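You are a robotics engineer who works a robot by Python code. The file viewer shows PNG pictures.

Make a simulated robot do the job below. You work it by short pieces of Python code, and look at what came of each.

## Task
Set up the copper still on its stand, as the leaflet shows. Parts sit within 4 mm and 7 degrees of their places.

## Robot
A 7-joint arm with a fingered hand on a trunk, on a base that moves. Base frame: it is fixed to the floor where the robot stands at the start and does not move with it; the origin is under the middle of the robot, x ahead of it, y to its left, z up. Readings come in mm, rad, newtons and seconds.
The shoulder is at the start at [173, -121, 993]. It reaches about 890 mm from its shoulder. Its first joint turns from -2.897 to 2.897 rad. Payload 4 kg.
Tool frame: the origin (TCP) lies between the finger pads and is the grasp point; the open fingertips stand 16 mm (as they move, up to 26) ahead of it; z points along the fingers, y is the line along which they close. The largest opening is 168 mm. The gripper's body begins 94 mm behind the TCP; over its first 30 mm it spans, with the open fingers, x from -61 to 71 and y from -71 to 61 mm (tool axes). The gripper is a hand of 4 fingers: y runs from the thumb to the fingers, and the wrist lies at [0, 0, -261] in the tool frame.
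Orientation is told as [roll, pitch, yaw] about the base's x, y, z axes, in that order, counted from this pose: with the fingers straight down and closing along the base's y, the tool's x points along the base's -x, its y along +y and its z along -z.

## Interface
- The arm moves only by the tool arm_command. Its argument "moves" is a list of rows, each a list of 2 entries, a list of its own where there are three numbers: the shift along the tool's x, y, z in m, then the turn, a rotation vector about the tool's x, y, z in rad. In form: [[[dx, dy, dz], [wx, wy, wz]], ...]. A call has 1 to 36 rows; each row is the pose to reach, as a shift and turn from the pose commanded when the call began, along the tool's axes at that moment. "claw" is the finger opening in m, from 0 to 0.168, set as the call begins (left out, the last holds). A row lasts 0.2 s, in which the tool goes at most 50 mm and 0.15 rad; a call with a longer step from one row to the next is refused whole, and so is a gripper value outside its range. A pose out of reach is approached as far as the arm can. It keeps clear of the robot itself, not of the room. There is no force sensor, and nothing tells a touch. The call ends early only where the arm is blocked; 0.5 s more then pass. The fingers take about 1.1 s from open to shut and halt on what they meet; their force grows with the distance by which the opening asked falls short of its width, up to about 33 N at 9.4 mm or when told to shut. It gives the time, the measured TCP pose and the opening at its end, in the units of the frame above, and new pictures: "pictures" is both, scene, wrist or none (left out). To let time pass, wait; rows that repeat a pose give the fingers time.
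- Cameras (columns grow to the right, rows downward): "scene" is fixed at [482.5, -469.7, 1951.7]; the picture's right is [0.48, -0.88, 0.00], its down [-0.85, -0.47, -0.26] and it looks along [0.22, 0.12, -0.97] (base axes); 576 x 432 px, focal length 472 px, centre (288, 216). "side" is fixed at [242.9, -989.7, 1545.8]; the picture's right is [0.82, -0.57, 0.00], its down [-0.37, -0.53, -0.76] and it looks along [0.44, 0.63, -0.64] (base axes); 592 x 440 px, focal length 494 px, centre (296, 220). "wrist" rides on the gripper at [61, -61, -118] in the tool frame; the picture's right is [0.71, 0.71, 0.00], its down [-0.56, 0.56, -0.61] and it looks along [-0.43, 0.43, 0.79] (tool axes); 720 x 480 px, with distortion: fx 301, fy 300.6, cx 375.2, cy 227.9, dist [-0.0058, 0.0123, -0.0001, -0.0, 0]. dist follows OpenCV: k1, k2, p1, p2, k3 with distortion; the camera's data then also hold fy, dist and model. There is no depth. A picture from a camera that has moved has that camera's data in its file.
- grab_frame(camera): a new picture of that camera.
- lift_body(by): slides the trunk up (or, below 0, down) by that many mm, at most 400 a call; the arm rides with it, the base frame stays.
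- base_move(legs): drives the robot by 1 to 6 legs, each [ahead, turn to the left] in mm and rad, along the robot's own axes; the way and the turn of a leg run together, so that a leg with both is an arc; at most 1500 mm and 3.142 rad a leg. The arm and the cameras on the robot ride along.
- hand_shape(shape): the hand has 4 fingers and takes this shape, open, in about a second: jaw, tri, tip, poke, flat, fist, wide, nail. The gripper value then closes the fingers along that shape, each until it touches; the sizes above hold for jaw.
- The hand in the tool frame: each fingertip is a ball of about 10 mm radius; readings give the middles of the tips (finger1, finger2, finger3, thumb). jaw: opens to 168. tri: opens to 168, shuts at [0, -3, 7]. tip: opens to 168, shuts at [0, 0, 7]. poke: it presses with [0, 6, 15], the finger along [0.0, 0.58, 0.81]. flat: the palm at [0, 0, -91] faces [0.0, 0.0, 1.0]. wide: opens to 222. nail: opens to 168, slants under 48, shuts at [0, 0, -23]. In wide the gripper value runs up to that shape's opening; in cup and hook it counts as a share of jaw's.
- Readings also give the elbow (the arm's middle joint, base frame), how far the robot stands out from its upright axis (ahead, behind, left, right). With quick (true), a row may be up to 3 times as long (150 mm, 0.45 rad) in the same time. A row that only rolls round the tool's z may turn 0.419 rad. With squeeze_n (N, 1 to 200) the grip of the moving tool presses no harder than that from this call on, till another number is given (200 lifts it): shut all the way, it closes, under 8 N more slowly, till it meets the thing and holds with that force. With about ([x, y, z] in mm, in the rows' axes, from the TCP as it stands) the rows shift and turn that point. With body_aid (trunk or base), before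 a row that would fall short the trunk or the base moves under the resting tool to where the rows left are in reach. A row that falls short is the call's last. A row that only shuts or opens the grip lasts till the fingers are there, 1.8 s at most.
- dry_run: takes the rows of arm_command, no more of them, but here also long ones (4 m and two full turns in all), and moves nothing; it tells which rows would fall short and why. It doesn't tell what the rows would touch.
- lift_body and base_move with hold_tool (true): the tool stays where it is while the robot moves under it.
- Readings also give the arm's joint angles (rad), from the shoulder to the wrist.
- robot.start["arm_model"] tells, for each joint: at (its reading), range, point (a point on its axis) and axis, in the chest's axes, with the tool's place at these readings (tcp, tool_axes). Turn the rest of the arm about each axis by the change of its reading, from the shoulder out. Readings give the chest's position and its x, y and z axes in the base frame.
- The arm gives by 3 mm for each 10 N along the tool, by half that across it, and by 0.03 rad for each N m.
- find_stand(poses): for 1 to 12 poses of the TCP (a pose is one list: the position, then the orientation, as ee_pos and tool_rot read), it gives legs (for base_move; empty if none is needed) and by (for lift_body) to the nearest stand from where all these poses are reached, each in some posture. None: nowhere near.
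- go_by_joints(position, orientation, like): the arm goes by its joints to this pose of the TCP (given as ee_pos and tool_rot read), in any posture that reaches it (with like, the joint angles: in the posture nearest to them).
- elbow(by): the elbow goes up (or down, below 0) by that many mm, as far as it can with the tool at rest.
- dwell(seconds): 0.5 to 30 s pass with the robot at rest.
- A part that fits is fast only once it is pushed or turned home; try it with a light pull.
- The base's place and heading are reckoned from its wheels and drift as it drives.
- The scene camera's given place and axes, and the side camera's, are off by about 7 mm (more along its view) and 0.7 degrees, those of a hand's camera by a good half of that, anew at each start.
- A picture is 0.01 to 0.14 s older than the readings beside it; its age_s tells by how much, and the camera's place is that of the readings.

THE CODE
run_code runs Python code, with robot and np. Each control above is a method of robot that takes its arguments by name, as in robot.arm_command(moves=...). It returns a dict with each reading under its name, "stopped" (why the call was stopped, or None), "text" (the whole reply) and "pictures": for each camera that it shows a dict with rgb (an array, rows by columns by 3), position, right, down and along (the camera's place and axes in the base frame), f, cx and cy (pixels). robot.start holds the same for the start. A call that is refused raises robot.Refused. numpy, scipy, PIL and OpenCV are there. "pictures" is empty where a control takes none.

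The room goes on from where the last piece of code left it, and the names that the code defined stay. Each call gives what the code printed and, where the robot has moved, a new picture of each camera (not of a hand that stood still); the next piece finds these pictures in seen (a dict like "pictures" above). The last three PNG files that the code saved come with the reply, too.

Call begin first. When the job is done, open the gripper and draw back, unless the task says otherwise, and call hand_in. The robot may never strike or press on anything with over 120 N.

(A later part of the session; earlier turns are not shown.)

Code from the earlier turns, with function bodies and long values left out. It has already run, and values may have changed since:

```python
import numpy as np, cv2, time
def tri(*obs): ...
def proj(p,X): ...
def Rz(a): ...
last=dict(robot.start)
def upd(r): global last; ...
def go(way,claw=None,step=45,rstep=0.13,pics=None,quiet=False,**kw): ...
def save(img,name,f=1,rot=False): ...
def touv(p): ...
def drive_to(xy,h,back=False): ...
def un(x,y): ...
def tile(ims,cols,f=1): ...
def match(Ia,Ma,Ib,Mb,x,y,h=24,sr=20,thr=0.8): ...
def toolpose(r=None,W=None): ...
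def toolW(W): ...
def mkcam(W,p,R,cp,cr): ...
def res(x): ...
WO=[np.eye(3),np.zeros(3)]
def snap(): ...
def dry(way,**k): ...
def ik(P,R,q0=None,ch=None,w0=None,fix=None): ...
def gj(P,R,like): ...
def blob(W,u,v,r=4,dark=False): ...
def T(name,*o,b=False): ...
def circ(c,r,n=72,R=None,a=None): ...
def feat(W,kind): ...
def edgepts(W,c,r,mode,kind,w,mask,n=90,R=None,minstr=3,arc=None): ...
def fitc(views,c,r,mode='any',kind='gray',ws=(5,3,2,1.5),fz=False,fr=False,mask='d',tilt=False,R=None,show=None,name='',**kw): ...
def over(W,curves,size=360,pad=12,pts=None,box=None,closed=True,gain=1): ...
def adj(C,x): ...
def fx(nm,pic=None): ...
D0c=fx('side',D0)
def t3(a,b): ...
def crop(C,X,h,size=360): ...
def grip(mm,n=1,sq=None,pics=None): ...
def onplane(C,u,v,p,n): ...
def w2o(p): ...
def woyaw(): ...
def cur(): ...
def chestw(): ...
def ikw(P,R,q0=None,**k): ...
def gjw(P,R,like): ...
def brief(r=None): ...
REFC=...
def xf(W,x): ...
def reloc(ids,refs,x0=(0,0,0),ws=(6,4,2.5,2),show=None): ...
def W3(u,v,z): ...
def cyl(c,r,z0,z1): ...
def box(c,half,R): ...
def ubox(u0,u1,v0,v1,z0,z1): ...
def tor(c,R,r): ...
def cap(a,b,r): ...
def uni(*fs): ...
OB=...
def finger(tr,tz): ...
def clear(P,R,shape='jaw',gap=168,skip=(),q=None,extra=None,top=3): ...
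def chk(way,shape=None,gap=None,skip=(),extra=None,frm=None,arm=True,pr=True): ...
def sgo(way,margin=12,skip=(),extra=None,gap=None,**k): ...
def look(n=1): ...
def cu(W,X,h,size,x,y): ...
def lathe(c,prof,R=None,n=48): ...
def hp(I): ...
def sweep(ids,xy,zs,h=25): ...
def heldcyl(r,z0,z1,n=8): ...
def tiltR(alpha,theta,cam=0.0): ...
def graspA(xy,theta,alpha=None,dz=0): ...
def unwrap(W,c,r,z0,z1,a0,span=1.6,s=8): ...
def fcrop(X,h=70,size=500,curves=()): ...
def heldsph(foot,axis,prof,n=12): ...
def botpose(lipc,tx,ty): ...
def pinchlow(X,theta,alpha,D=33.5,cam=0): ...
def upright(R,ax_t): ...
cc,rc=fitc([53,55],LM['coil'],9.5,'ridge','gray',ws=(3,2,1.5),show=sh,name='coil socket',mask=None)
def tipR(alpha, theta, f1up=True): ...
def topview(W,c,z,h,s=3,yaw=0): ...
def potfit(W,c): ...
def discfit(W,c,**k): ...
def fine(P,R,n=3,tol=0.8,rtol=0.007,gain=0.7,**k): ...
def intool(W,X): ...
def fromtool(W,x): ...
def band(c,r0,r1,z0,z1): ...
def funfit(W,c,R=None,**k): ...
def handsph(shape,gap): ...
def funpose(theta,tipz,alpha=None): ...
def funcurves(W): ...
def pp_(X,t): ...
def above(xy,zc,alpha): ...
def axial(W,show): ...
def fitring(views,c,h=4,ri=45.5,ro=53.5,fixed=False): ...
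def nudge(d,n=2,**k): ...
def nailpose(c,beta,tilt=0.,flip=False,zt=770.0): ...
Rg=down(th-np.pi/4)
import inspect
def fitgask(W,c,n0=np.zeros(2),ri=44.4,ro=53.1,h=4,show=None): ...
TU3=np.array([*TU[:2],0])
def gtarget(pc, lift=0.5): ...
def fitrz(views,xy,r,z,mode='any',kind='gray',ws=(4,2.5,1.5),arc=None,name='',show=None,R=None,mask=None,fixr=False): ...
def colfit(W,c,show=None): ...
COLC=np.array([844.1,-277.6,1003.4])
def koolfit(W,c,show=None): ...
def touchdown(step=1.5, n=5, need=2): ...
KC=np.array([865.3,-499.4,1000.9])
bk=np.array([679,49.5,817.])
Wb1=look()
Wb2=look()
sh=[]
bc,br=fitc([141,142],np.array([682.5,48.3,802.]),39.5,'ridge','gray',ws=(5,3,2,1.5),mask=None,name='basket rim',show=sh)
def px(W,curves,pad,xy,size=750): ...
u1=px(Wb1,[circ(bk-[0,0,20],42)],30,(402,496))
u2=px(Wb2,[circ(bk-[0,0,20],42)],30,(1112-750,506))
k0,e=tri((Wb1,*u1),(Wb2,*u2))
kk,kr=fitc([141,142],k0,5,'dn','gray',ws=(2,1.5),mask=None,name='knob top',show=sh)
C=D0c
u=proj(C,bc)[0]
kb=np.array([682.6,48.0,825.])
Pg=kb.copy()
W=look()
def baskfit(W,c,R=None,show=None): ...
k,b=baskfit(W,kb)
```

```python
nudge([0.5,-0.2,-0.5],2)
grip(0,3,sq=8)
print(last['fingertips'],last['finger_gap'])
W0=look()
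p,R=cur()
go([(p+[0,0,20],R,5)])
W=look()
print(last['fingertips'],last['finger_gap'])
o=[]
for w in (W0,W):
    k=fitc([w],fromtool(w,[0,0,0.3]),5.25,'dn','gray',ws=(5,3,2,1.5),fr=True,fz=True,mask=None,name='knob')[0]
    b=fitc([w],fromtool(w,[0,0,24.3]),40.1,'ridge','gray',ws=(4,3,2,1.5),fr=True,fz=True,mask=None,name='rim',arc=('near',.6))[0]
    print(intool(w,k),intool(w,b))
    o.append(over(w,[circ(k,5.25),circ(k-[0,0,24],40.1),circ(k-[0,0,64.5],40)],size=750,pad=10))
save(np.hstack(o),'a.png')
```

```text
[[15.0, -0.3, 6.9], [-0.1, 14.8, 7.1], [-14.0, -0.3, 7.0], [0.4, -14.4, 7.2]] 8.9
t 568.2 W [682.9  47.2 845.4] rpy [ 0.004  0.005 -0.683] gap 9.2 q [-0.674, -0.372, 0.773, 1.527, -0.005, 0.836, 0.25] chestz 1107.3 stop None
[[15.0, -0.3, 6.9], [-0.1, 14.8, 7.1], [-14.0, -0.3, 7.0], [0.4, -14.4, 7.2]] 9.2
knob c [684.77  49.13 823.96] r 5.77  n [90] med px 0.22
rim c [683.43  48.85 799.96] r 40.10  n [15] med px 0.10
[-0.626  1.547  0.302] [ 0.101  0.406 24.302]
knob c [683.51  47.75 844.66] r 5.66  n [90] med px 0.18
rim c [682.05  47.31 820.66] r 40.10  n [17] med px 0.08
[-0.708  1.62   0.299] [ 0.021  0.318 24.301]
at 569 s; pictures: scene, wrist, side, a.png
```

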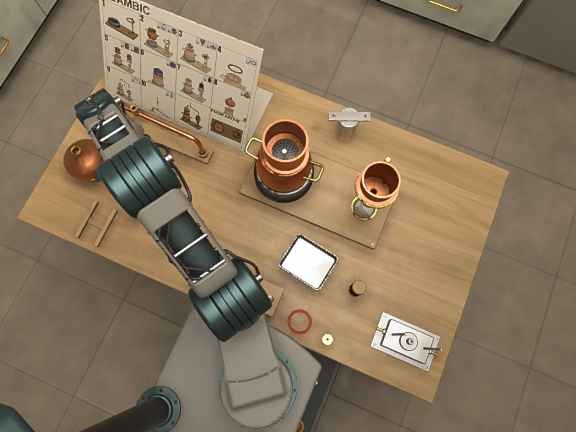

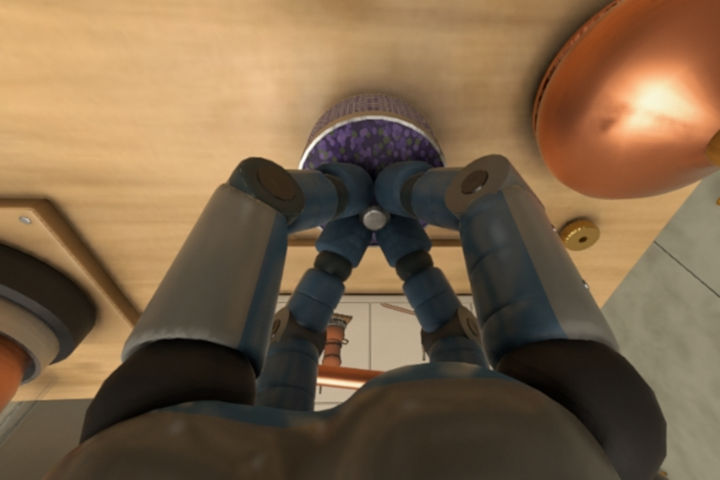

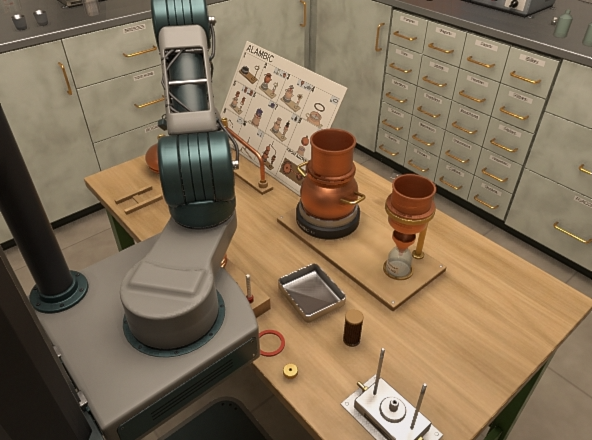

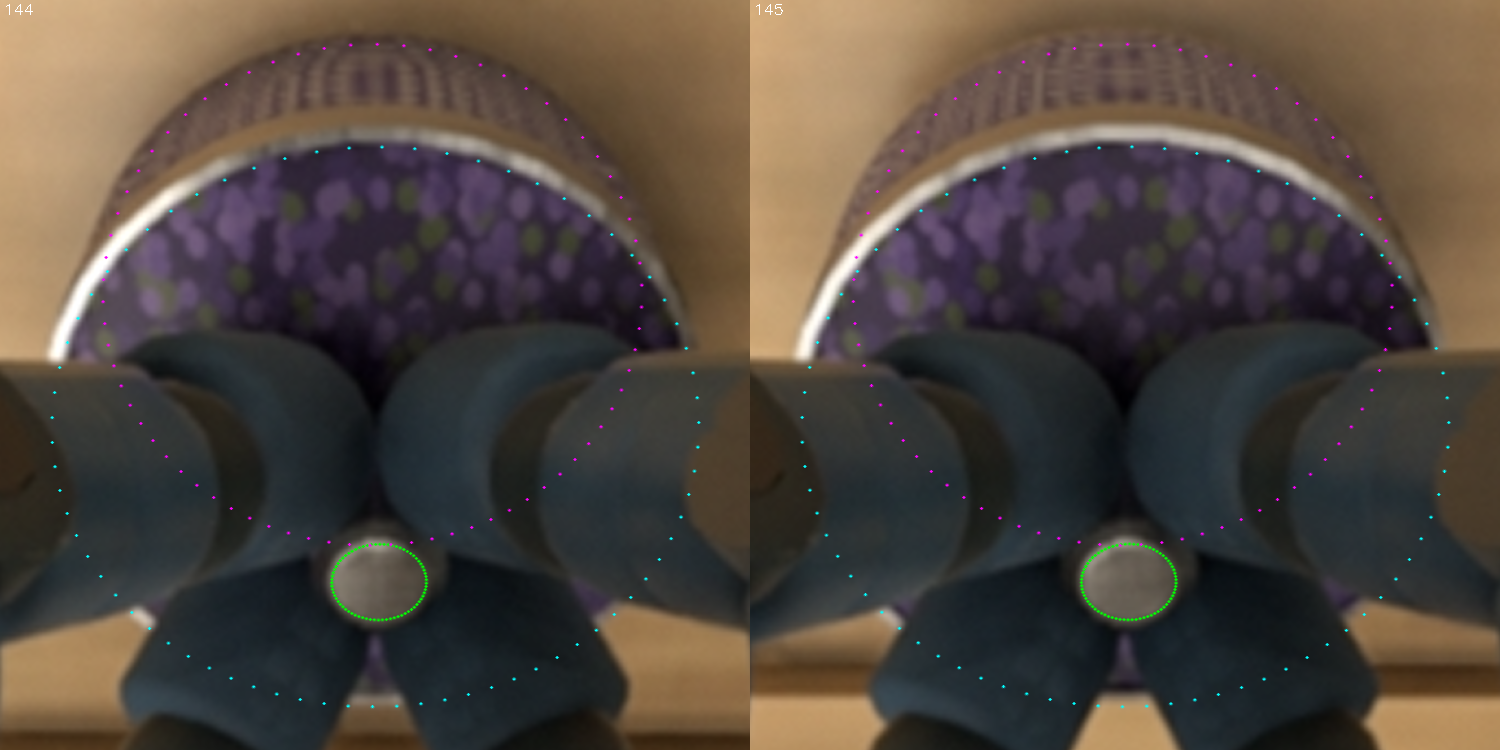

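```python
OB.pop('basket',None)
bt=np.array([0.2,0.4,-1.0])
BS=heldsph(bt,np.array([0,0,1.]),[(41,24),(41,44),(41,64.5)],n=20)
p,R=cur()
Pa=COLC+[0,0,64.5+28]-Rg@bt
way=[(np.array([680,45,990]),Rg,25),(np.array([720,-170,Pa[2]]),Rg,30),(Pa,Rg,25),(Pa,Rg,25)]
sgo(way,extra=BS,skip=('table',))
W=look()
b=fitc([W],fromtool(W,[0,0,23.5]),40.1,'ridge','gray',ws=(4,3,2,1.5),fr=True,fz=True,mask=None,name='rim',arc=('near',.6))[0];print(intool(W,b))
save(over(W,lathe(COLC,[(44.8,0),(49.8,0)])+[circ(b,40.1)],size=900,pad=20),'a.png')
```

```text
clear [(25.4, 'column', 'held'), (45.1, 'pipe', 'prox2'), (59.4, 'dome', 'held'), (61.8, 'jar2', 'held')] ikerr 0.0
t 573.5 W [ 844.1 -276.4 1095.1] rpy [-0.003  0.002 -0.684] gap 8.4 q [-0.112, -0.29, 0.094, 1.635, -0.007, 1.415, -0.393] chestz 1107.3 stop None
rim c [ 842.77 -274.84 1071.54] r 40.10  n [8] med px 0.07
[ 2.122  0.767 23.502]
at 574 s; pictures: scene, wrist, side, a.png
```

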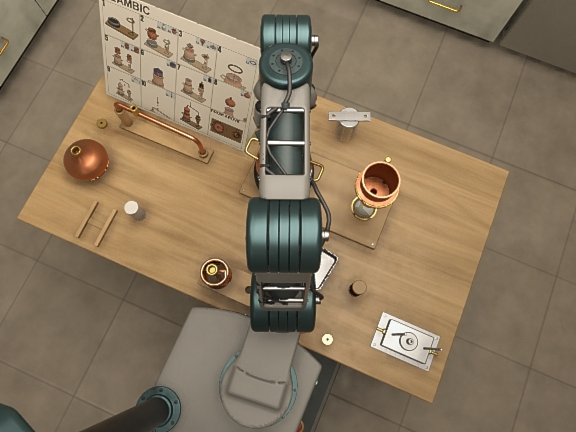

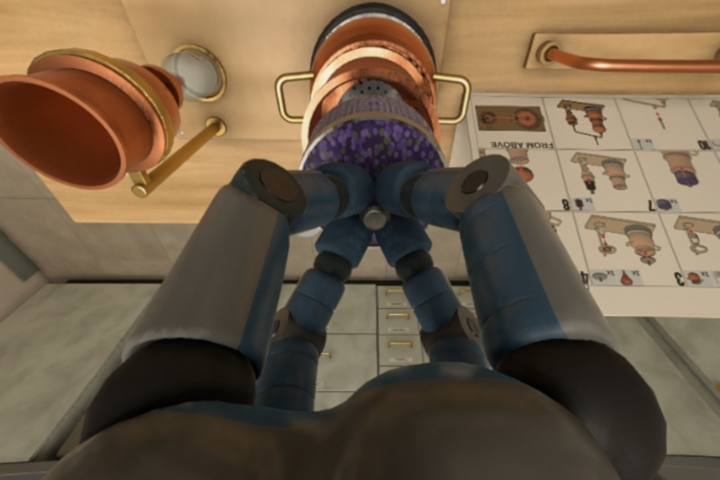

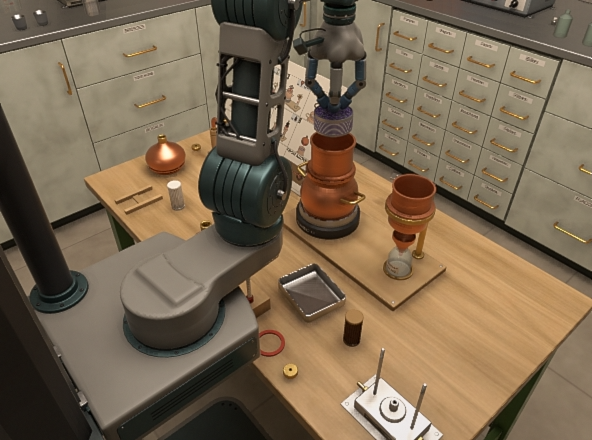

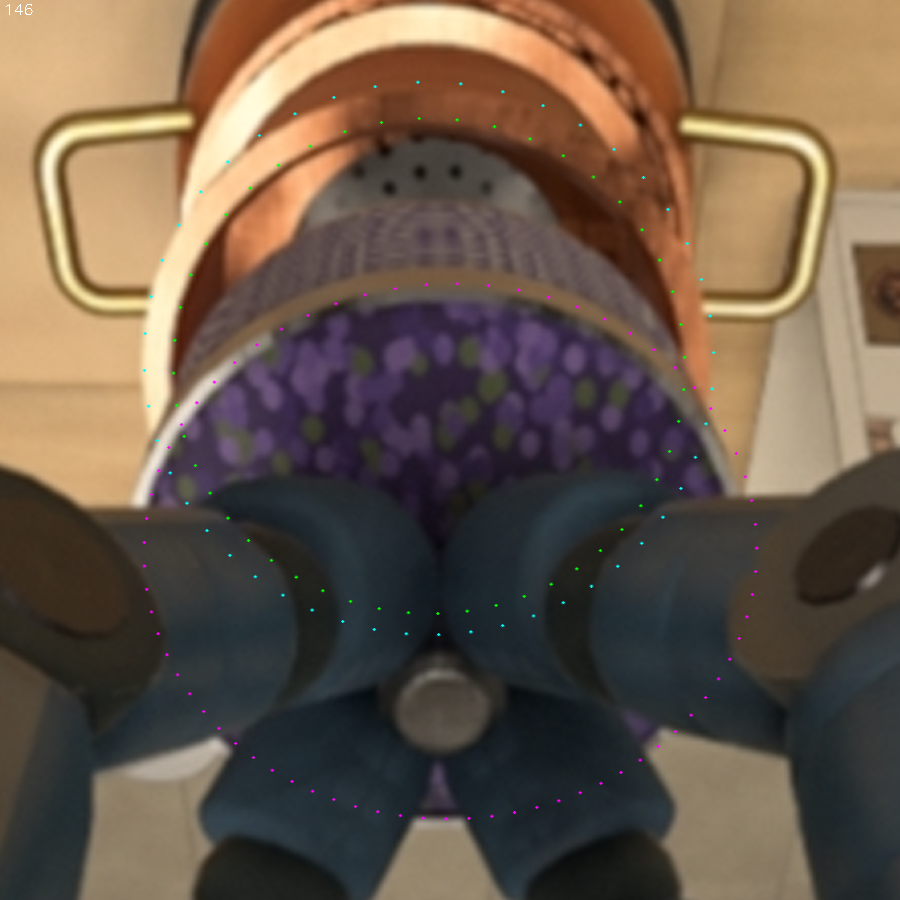

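```python
sh=[]
c1=fitc([W],COLC,44.8,'up','gray',ws=(4,2,1.5),fr=True,fz=True,mask=None,name='col in',arc=('near',1.25),show=sh)[0]
Pf=np.array([c1[0],c1[1],COLC[2]-61.5+64.5])-Rg@bt
go([(Pf+[0,0,66],Rg,8),(Pf+[0,0,66],Rg,8)])
fine(Pf+[0,0,66],Rg,n=2)
W=look()
c2=fitc([W],c1,44.8,'up','gray',ws=(3,2,1.5),fr=True,fz=True,mask=None,name='col in',arc=('near',1.0),show=sh)[0]
print(intool(W,c2))
save(over(W,lathe(c2,[(44.8,0),(49.8,0)])+lathe(fromtool(W,bt),[(40.1,-24),(41,-64.5)]),size=900,pad=20),'a.png')
```

```text
col in c [ 844.8  -277.88 1003.4 ] r 44.80  n [35] med px 0.06
t 574.7 W [ 844.8 -278.5 1071.7] rpy [ 0.003 -0.002 -0.683] gap 8.3 q [-0.103, -0.3, 0.094, 1.716, 0.0, 1.326, -0.398] chestz 1107.3 stop None
fine err [ 0.1 -0.1  0.3] [ 1. -4.  1.] gap 8.3 n 0
col in c [ 844.81 -278.04 1003.4 ] r 44.80  n [27] med px 0.08
[ 0.092  0.093 68.819]
at 575 s; pictures: scene, wrist, side, a.png
```

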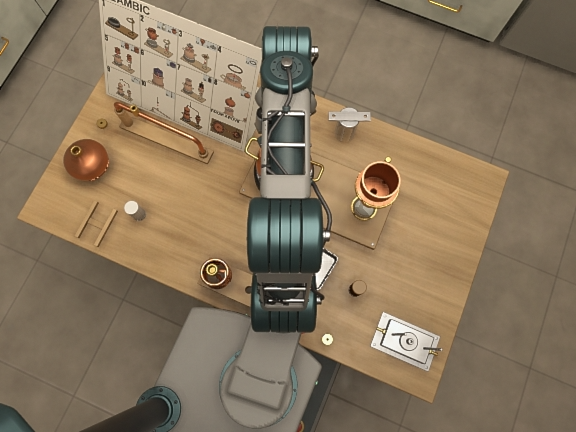

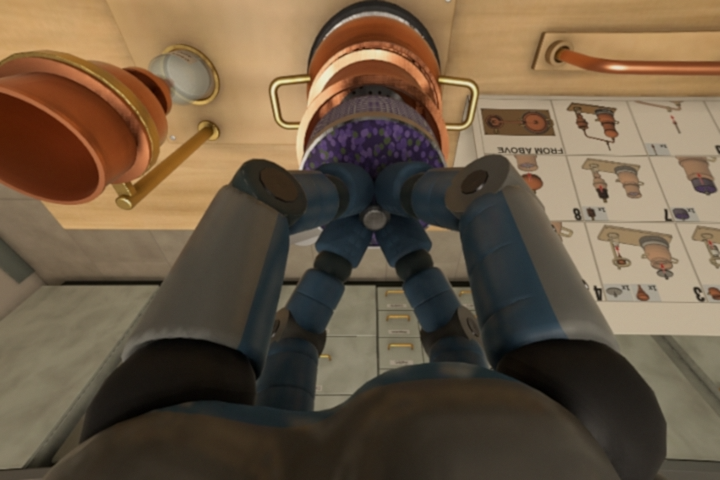

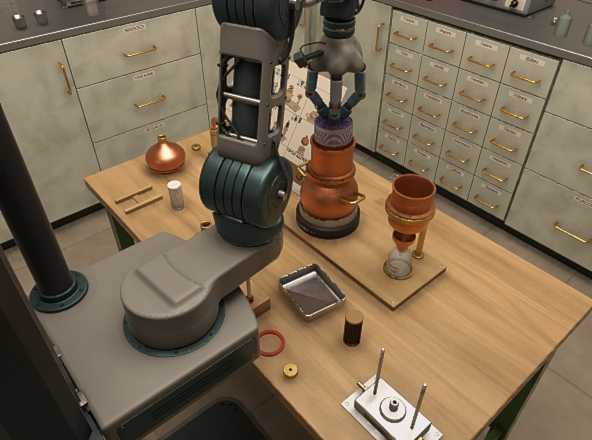

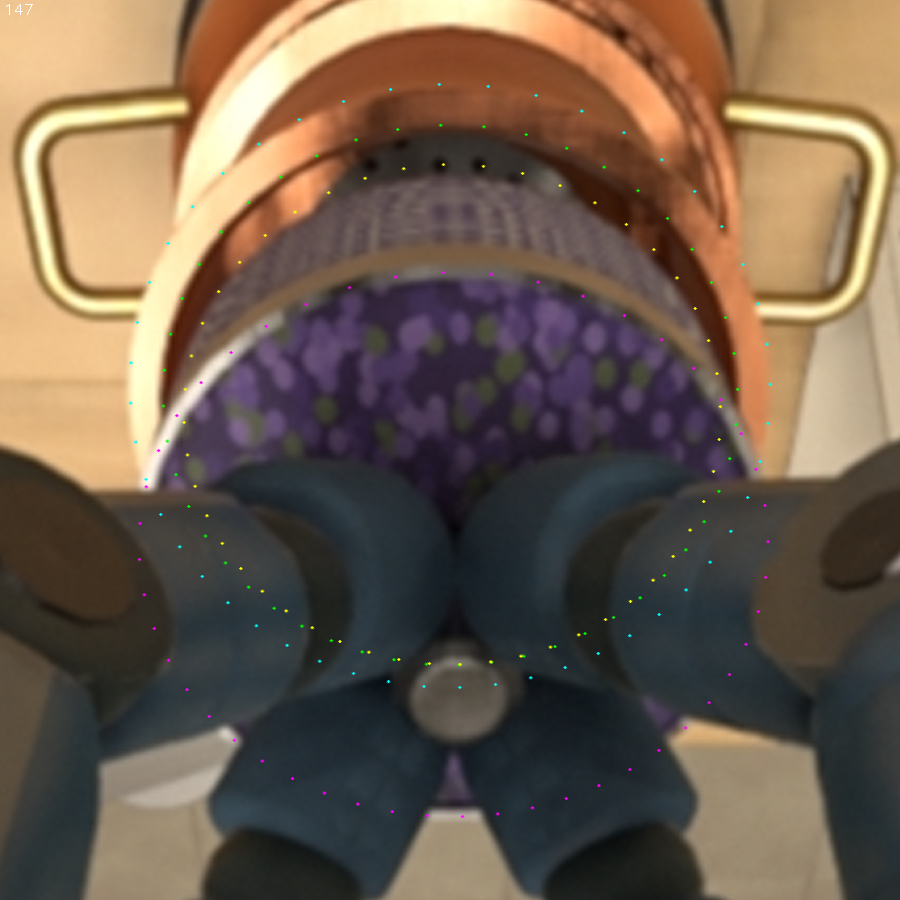

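```python
go([(Pf+[0,0,50],Rg,4),(Pf+[0,0,50],Rg,4)])
e=cur()[0]-Pf-[0,0,50];print(e)
assert e[2]<1.5
go([(Pf+[0,0,4],Rg,5),(Pf+[0,0,4],Rg,5)])
print(cur()[0]-Pf)
z0=cur()[0][2]
for i in range(5):
    nudge([0,0,-1.5],2);W=snap()
    k=fitc([W],fromtool(W,[0,0,-1]),5.25,'dn','gray',ws=(4,2,1.5),fz=True,mask=None,name='knob')[0]
    lag=(i+1)*1.5-(z0-cur()[0][2]);kt_=intool(W,k);print('z',cur()[0][2].round(1),'lag',round(lag,2),kt_.round(2))
    if lag>1.6 or (kt_[1]-kt_[0])>2.6: break
save(over(W,lathe(c2,[(44.8,0),(49.8,0)]),size=900,pad=20),'a.png')
```

```text
t 576.3 W [ 844.5 -278.5 1054.4] rpy [-0.006  0.002 -0.684] gap 8.3 q [-0.099, -0.304, 0.113, 1.754, 0.0, 1.279, -0.398] chestz 1107.3 stop None
[-0.192 -0.179 -0.982]
t 578.8 W [ 844.4 -277.5 1008.5] rpy [ 0.002 -0.002 -0.683] gap 7.8 q [-0.093, -0.314, 0.15, 1.868, 0.0, 1.122, -0.394] chestz 1107.3 stop None
[-0.326  0.798  3.121]
knob c [ 844.83 -276.97 1009.46] r 5.75  n [90] med px 0.21
z 1008.2 lag 1.14 [-0.09  1.13 -1.  ]
knob c [ 844.81 -277.29 1008.94] r 5.75  n [90] med px 0.23
z 1007.5 lag 1.94 [-0.21  0.97 -1.  ]
at 581 s; pictures: scene, wrist, side, a.png
```

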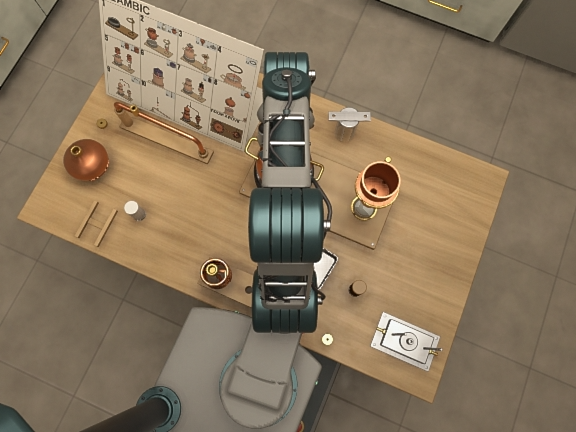

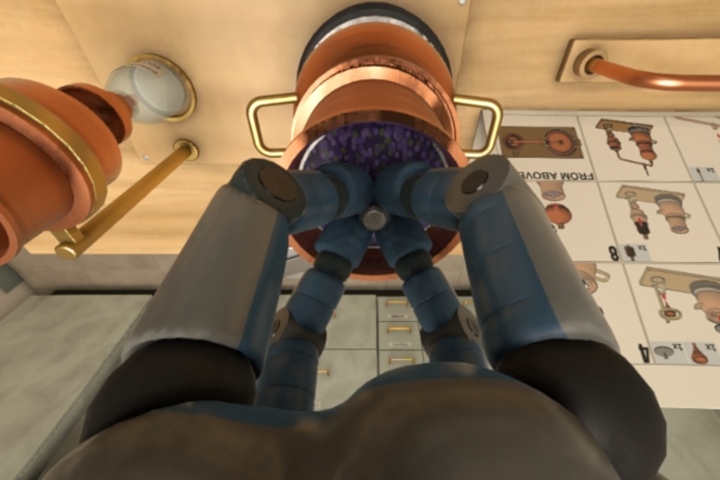

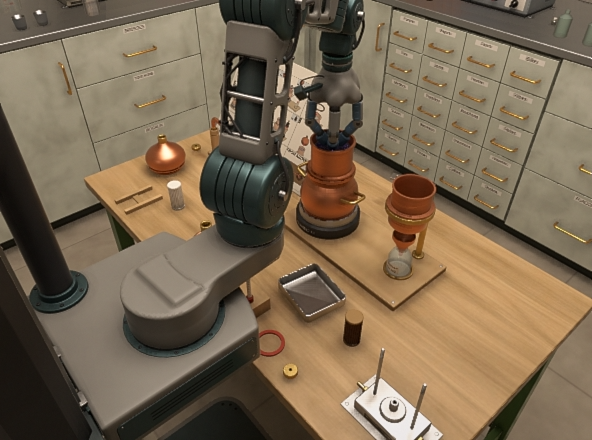

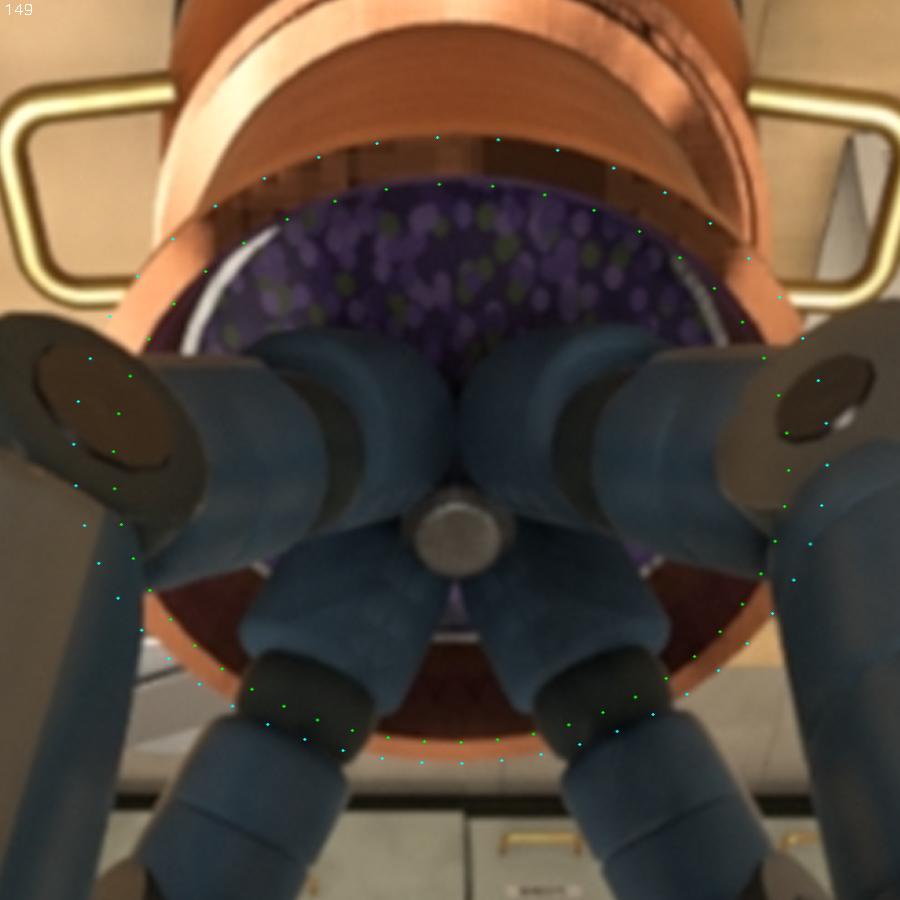

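```python
nudge([0,0,-1.5],2);print(cur()[0])
grip(28,3)
W=look()
k=fitc([W],np.array([*c2[:2],1007]),5.25,'dn','gray',ws=(4,2,1.5),fz=True,mask=None,name='knob')[0]
p,R=cur();print(p)
go([(p+[0,0,45],R,12)])
grip(90,1)
W=look()
c3=colfit(W,c2)
b=fitc([W],c3-[0,0,21],40.1,'ridge','gray',ws=(4,3,2,1.5),fr=True,tilt=True,mask=None,name='rim',arc=('far',2.2))[0]
save(over(W,lathe(c3,[(44.8,0),(49.8,0)])+[circ(b,40.1)],size=900,pad=20),'a.png')
```

```text
[ 844.385 -277.661 1007.022]
knob c [ 845.62 -277.48 1007.  ] r 5.75  n [90] med px 0.21
[ 844.271 -277.949 1006.188]
t 584.5 W [ 844.8 -278.8 1051.5] rpy [ 0.004 -0.003 -0.683] gap 28.0 q [-0.098, -0.305, 0.106, 1.773, 0.0, 1.257, -0.398] chestz 1107.2 stop None
rim in c [ 844.53 -278.01 1004.86] r 44.80 tilt deg [-0.2  1.5] n [77] med px 0.13
rim out c [ 844.33 -278.15 1003.84] r 49.80 tilt deg [0.  0.2] n [74] med px 0.12
rim c [ 844.32 -277.82  984.37] r 40.10 tilt deg [-0.1  0. ] n [60] med px 0.06
at 586 s; pictures: scene, wrist, side, a.png
```

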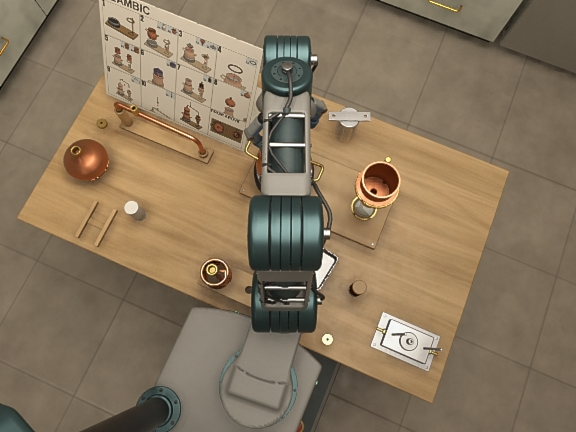

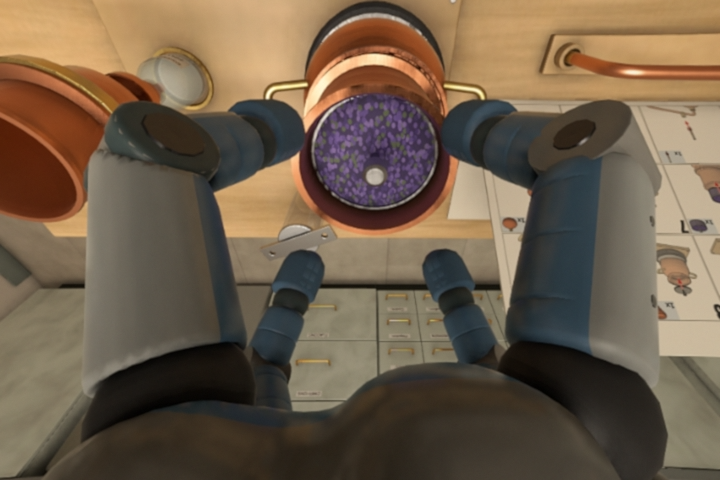

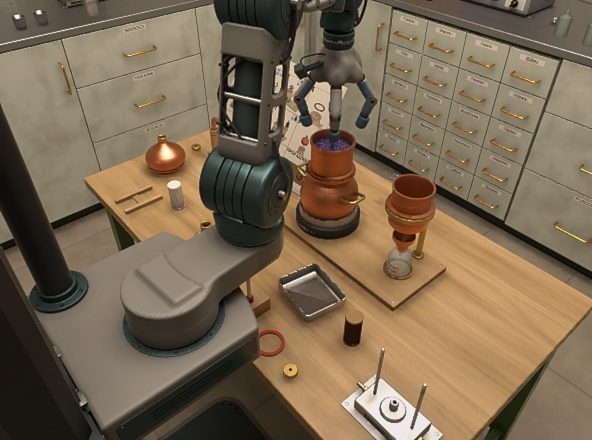

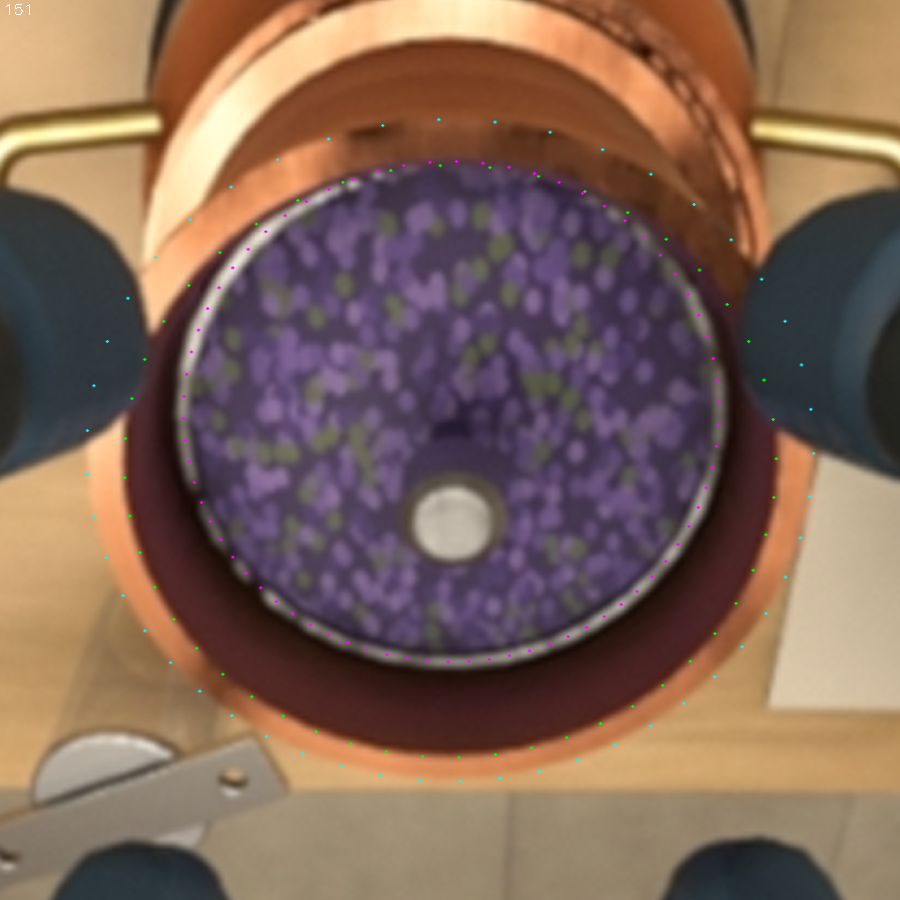

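```python
COLC=np.array([844.4,-278.0,1004.0])
OB['column']=uni(cyl(COLC,53,930,1004),cyl(COLC,8,1000,1009))
grip(168,1)
sgo([(np.array([835,-260,1075]),Rg),(np.array([810,20,1070]),Rg)])
W=look()
im=W['rgb'][::-1,::-1]
save(cv2.resize(im[90:420,190:520],(1320,1320),interpolation=cv2.INTER_CUBIC),'a.png')
```

```text
clear [(49.6, 'column', 'tip3'), (107.0, 'leaflet', 'tip2'), (117.6, 'pot', 'tip3'), (133.8, 'cooler', 'tip3')] ikerr 0.0
t 588.9 W [ 810.6   20.4 1069.5] rpy [ 0.001 -0.003 -0.684] gap 166.9 q [-0.642, -0.157, 0.801, 0.665, -0.021, 1.676, 0.021] chestz 1107.3 stop None
at 589 s; pictures: scene, wrist, side, a.png
```

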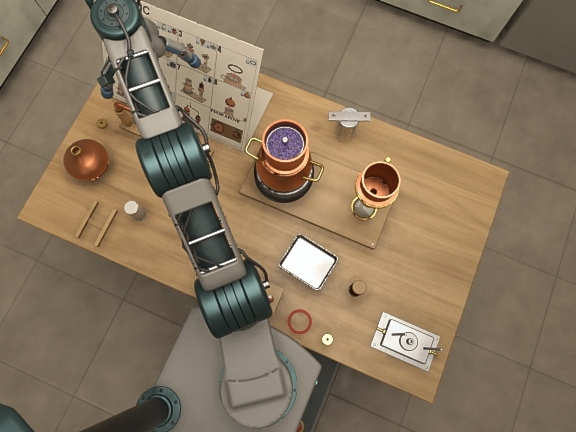

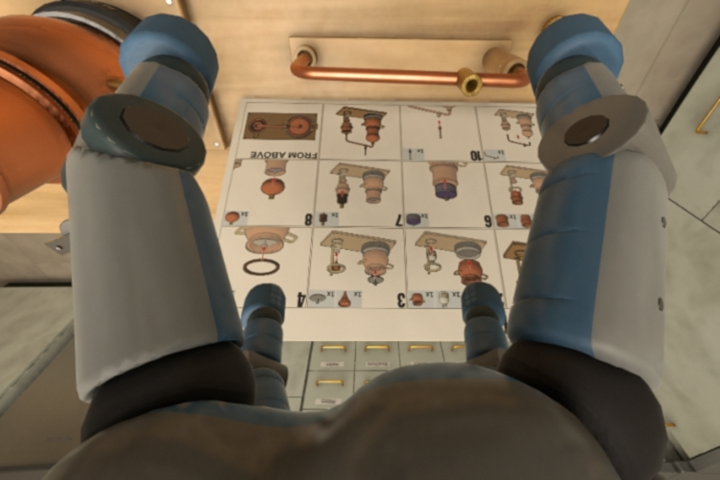

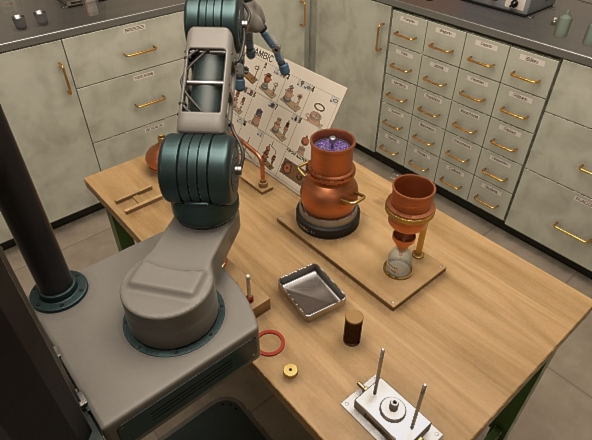

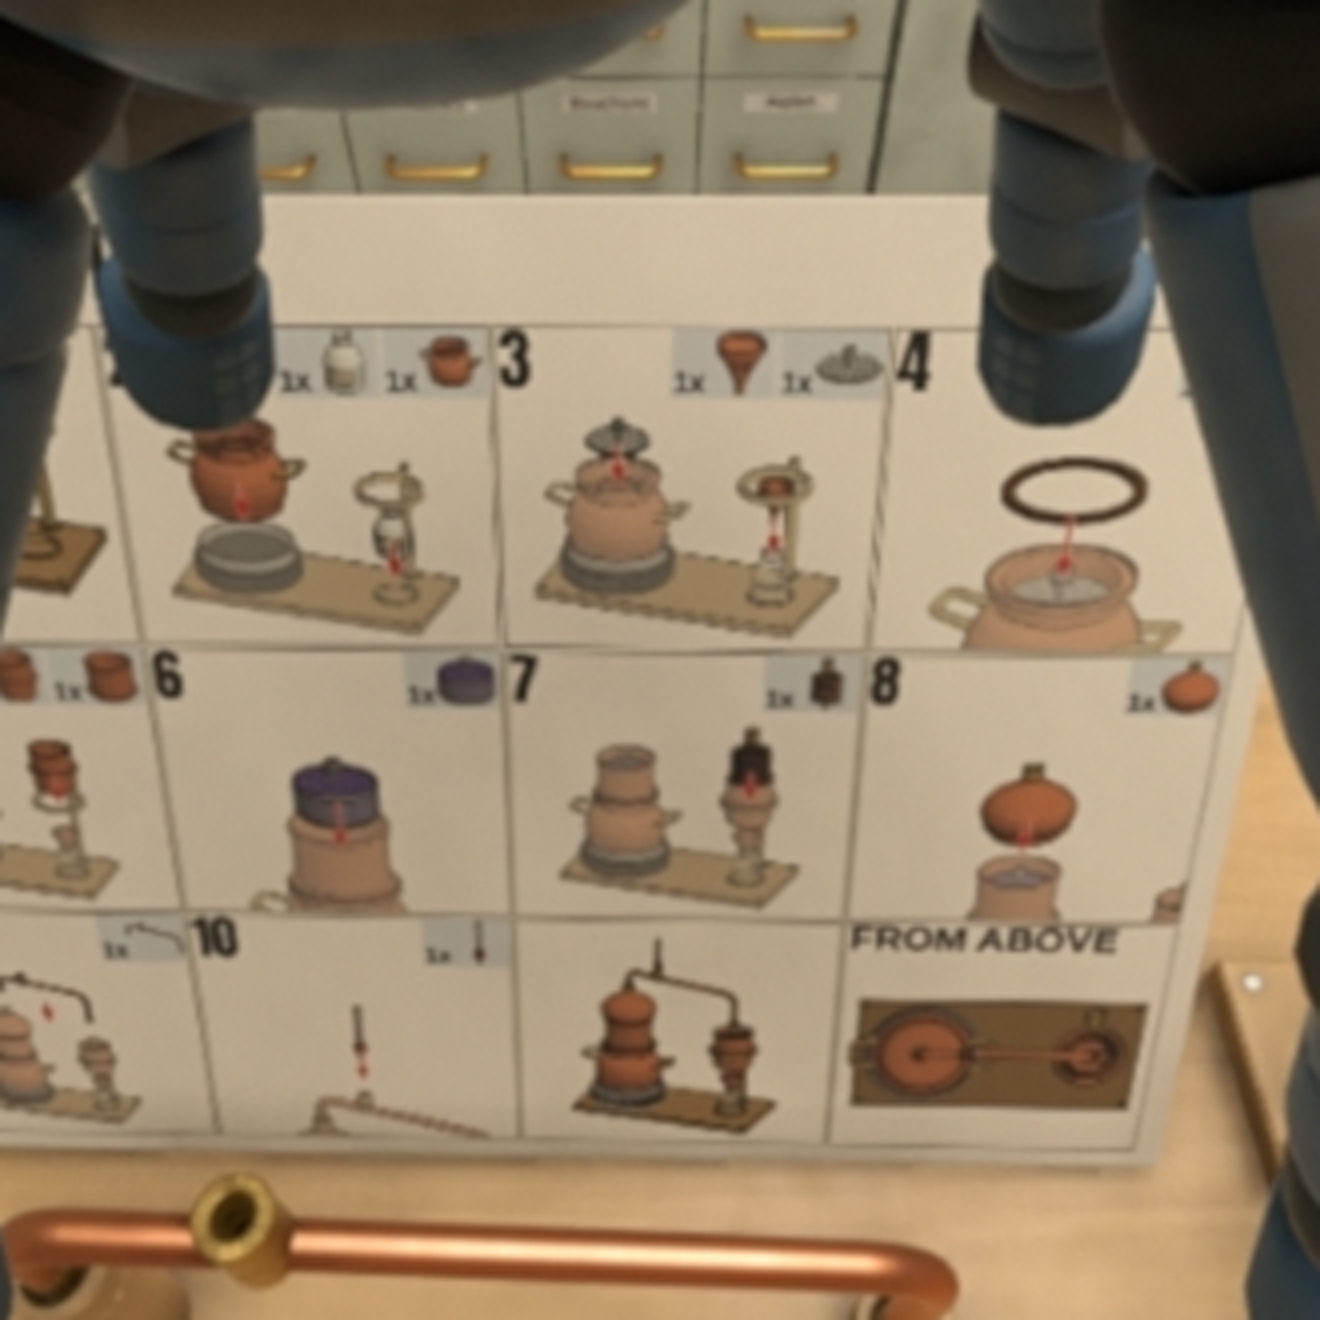

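```python
REFC.pop('ring',None);REFC.pop('smallring',None);REFC.pop('heater',None)
REFC['column']=(COLC.copy(),44.8,'any','gray');REFC['cooler']=(KC.copy(),37.55,'up','gray')
Wp0=W
grip(60,1)
sgo([(np.array([640,-200,1120]),Rg),(np.array([620,-420,1120]),Rg)])
r=upd(robot.base_move(legs=[[-135,0]]));brief(r);print(touv(chestw()[0]),last['stands out'])
```

```text
clear [(141.0, 'column', 'tip3'), (143.8, 'leaflet', 'tip3'), (161.2, 'pipe', 'tip1'), (182.6, 'press', 'arm2')] ikerr 0.0
t 594.7 W [ 619.1 -419.5 1120.9] rpy [ 0.     0.004 -0.685] gap 59.0 q [0.595, -1.183, -0.579, 2.155, -0.579, 1.564, 0.367] chestz 1108.5 stop None
t 596.1 W [ 484.6 -432.2 1121.3] rpy [-0.002  0.002 -0.686] gap 59.0 q [0.592, -1.182, -0.578, 2.154, -0.579, 1.567, 0.37] chestz 1107.8 stop None
[-302.937 -733.966] [377.0, 255.0, 267.0, 267.0]
at 596 s; pictures: scene, wrist, side
```

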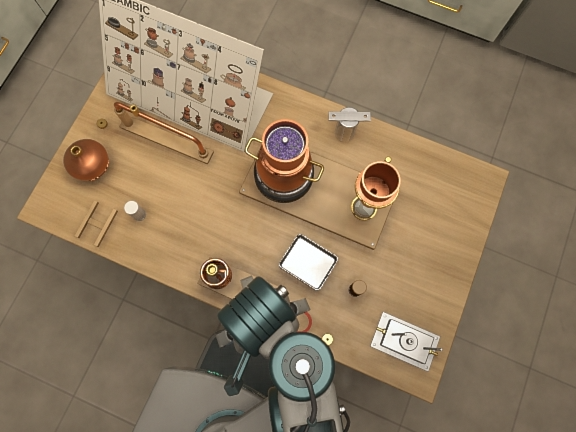

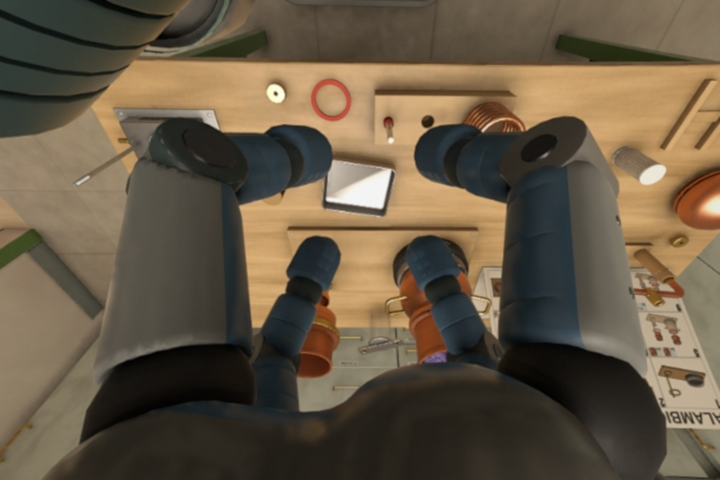

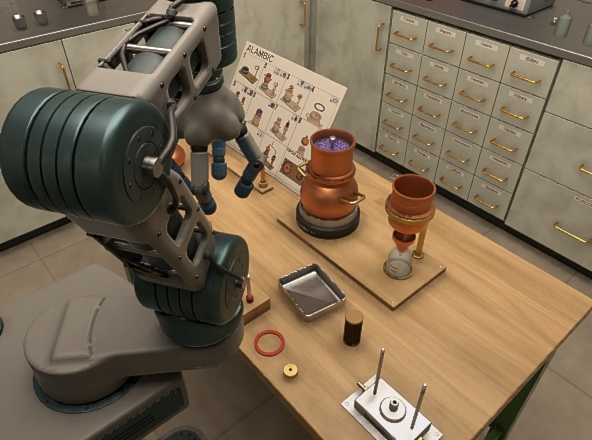

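```python
x,y,h0=last['robot x, y, heading']
tgt=w2o(W3(-266,-600,0))[:2]
hw=np.arctan2(*(WO[0].T@TU3)[[1,0]]);print(tgt,h0,hw)
drive_to(tgt,hw)
print(touv(chestw()[0]),last['stopped'])
```

```text
[ 187.509 -360.61 ] 0.096 0.11363072534576729
[[0, 1.3297632199747405], [138.44361734319565, 0], [0, -1.312132494628973]]
t 604.0 W [ 496.5 -286.7 1121.6] rpy [-0.002  0.002 -0.67 ] gap 59.0 q [0.597, -1.189, -0.574, 2.152, -0.583, 1.566, 0.375] chestz 1108.9 stop None
[-274.805 -595.06 ] None
at 604 s; pictures: scene, wrist, side
```

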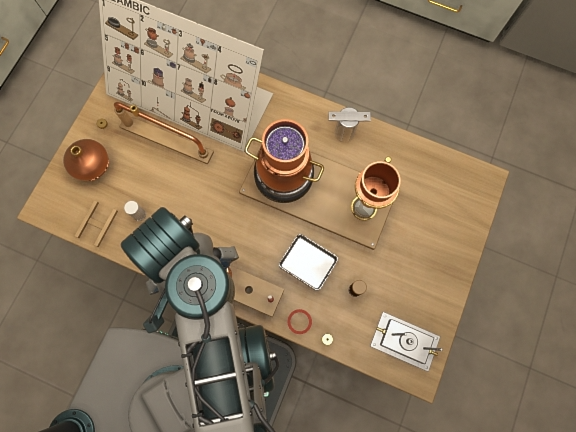

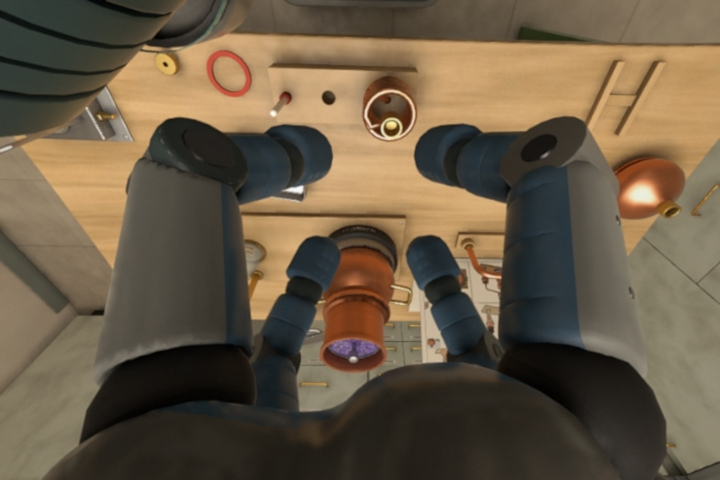

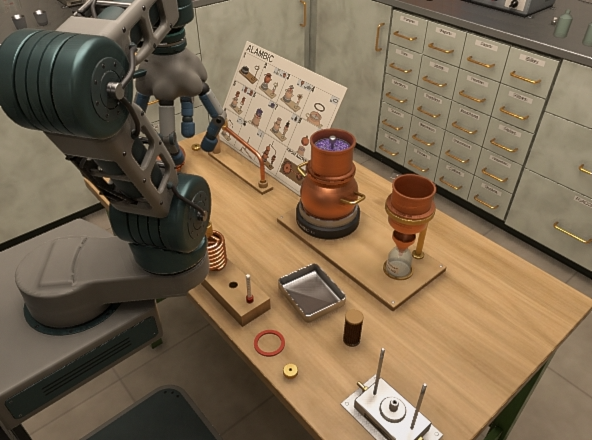

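```python
r=upd(robot.base_move(legs=[[25,0]]));brief(r)
Wa=look()
grip(150,1)
sgo([(np.array([700,-350,1100]),Rg),(np.array([840,-278,1075]),Rg)])
W1=look()
sgo([(np.array([860,-499,1075]),Rg)])
W2=look()
save(np.hstack([over(W1,[circ(COLC,44.8),circ(COLC,49.8)],size=500,pad=25),over(W2,[circ(KC,37.55),circ(KC,41)],size=500,pad=25),over(Wa,[circ(cc,10.5)],size=500,pad=25)]),'a.png')
```

```text
t 604.9 W [ 519.6 -285.6 1122. ] rpy [-0.001  0.003 -0.668] gap 59.0 q [0.597, -1.19, -0.574, 2.15, -0.583, 1.566, 0.375] chestz 1108.1 stop None
clear [(58.5, 'column', 'tip2'), (113.6, 'cooler', 'tip3'), (131.1, 'pot', 'tip2'), (133.1, 'leaflet', 'tip2')] ikerr 0.1
t 609.0 W [ 838.3 -278.  1076.9] rpy [-0.004 -0.002 -0.681] gap 149.1 q [0.239, -0.356, 0.321, 1.4, 0.024, 1.422, -0.695] chestz 1107.8 stop None
clear [(55.7, 'column', 'tip2'), (59.4, 'cooler', 'tip3'), (96.3, 'ring', 'tip3'), (130.0, 'pot', 'tip2')] ikerr 0.0
t 610.7 W [ 860.2 -498.3 1074.2] rpy [ 0.006  0.002 -0.684] gap 149.1 q [0.504, -0.173, 0.469, 1.194, -0.077, 1.477, -1.04] chestz 1107.8 stop None
at 611 s; pictures: scene, wrist, side, a.png
```

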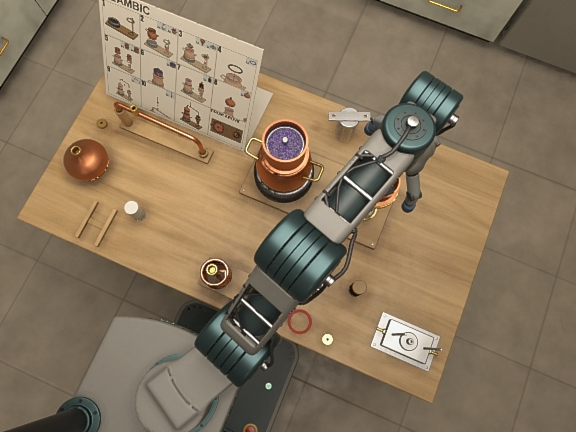

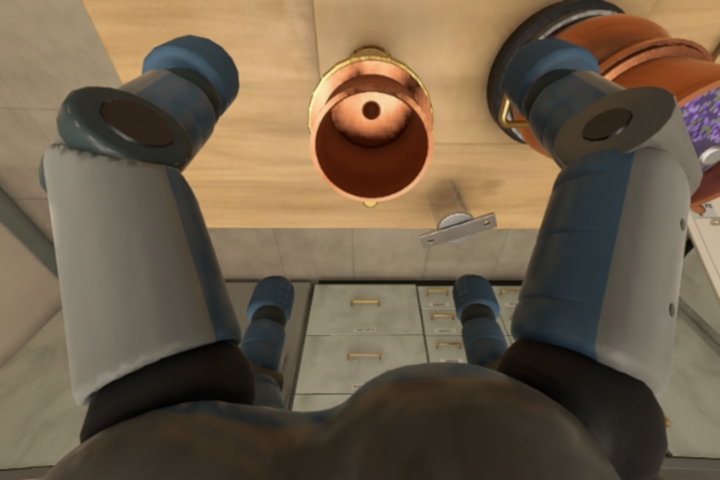

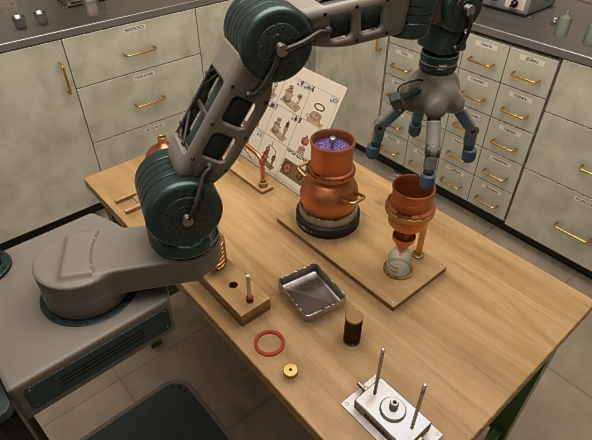

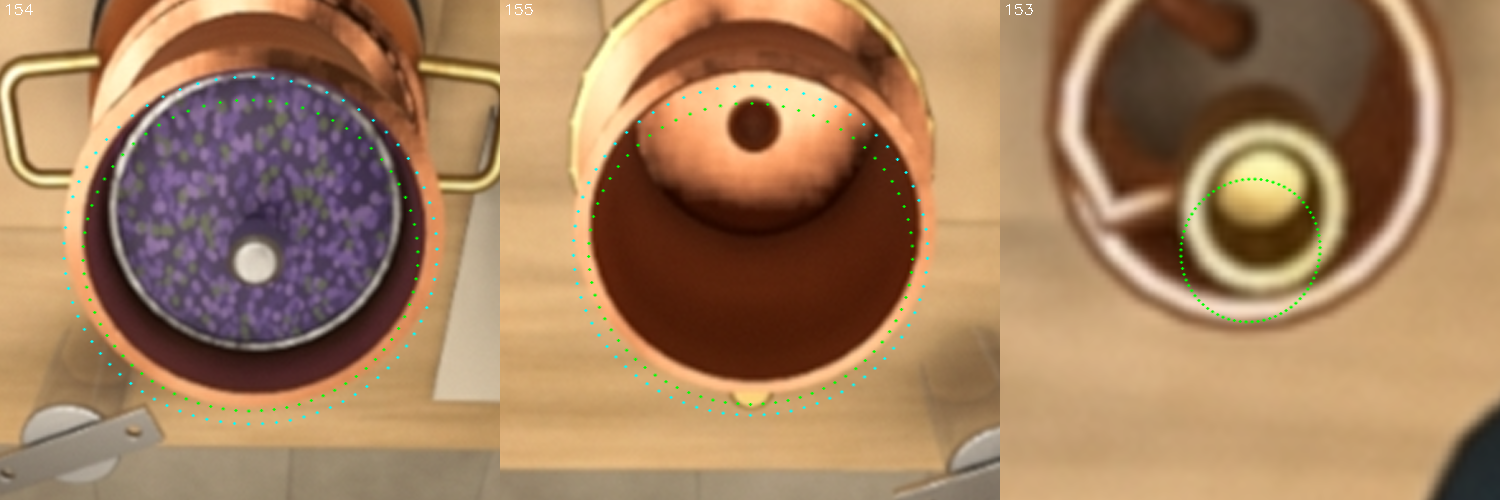

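```python
a=fitc([W1],COLC-[7,-1,0],44.8,'up','gray',ws=(4,3,2,1.5),fr=True,mask=None,name='col',arc=('far',1.8))[0]
a2=fitc([W1],a-[0,0,20],40.1,'ridge','gray',ws=(3,2,1.5),fr=True,mask=None,name='bask',arc=('far',2.2))[0]
b=fitc([W2],KC-[7,0,0],37.55,'up','gray',ws=(4,3,2,1.5),fr=True,mask=None,name='cool',arc=('far',1.8))[0]
c=fitc([Wa],cc-[7,-2,0],10.5,'ridge','gray',ws=(4,3,2,1.5),fr=True,fz=True,mask=None,name='coil')[0]
def rigid(A,B):
    A=np.array(A)[:,:2];B=np.array(B)[:,:2];a=A-A.mean(0);b=B-B.mean(0)
    t=np.arctan2((a[:,0]*b[:,1]-a[:,1]*b[:,0]).sum(),(a*b).sum());M=Rz(t);tt=np.append(B.mean(0)-M[:2,:2]@A.mean(0),0)
    return M,tt,t,(A@M[:2,:2].T+tt[:2]-B)
M,tt,ang_,res=rigid([a,b],[COLC,KC]);print(ang_,res,M@c+tt-cc)
```

```text
col c [ 837.49 -277.68 1004.69] r 44.80  n [52] med px 0.04
bask c [ 838.02 -277.44  984.18] r 40.10  n [63] med px 0.03
cool c [ 858.61 -498.98 1000.3 ] r 37.55  n [52] med px 0.03
coil c [ 527.03 -262.39  905.82] r 10.50  n [90] med px 0.06
-0.0010128563734487955 [[ 0.004 -0.038]
 [-0.004  0.038]] [0.448 1.047 0.   ]
at 611 s; pictures: none, as the robot has not moved
```

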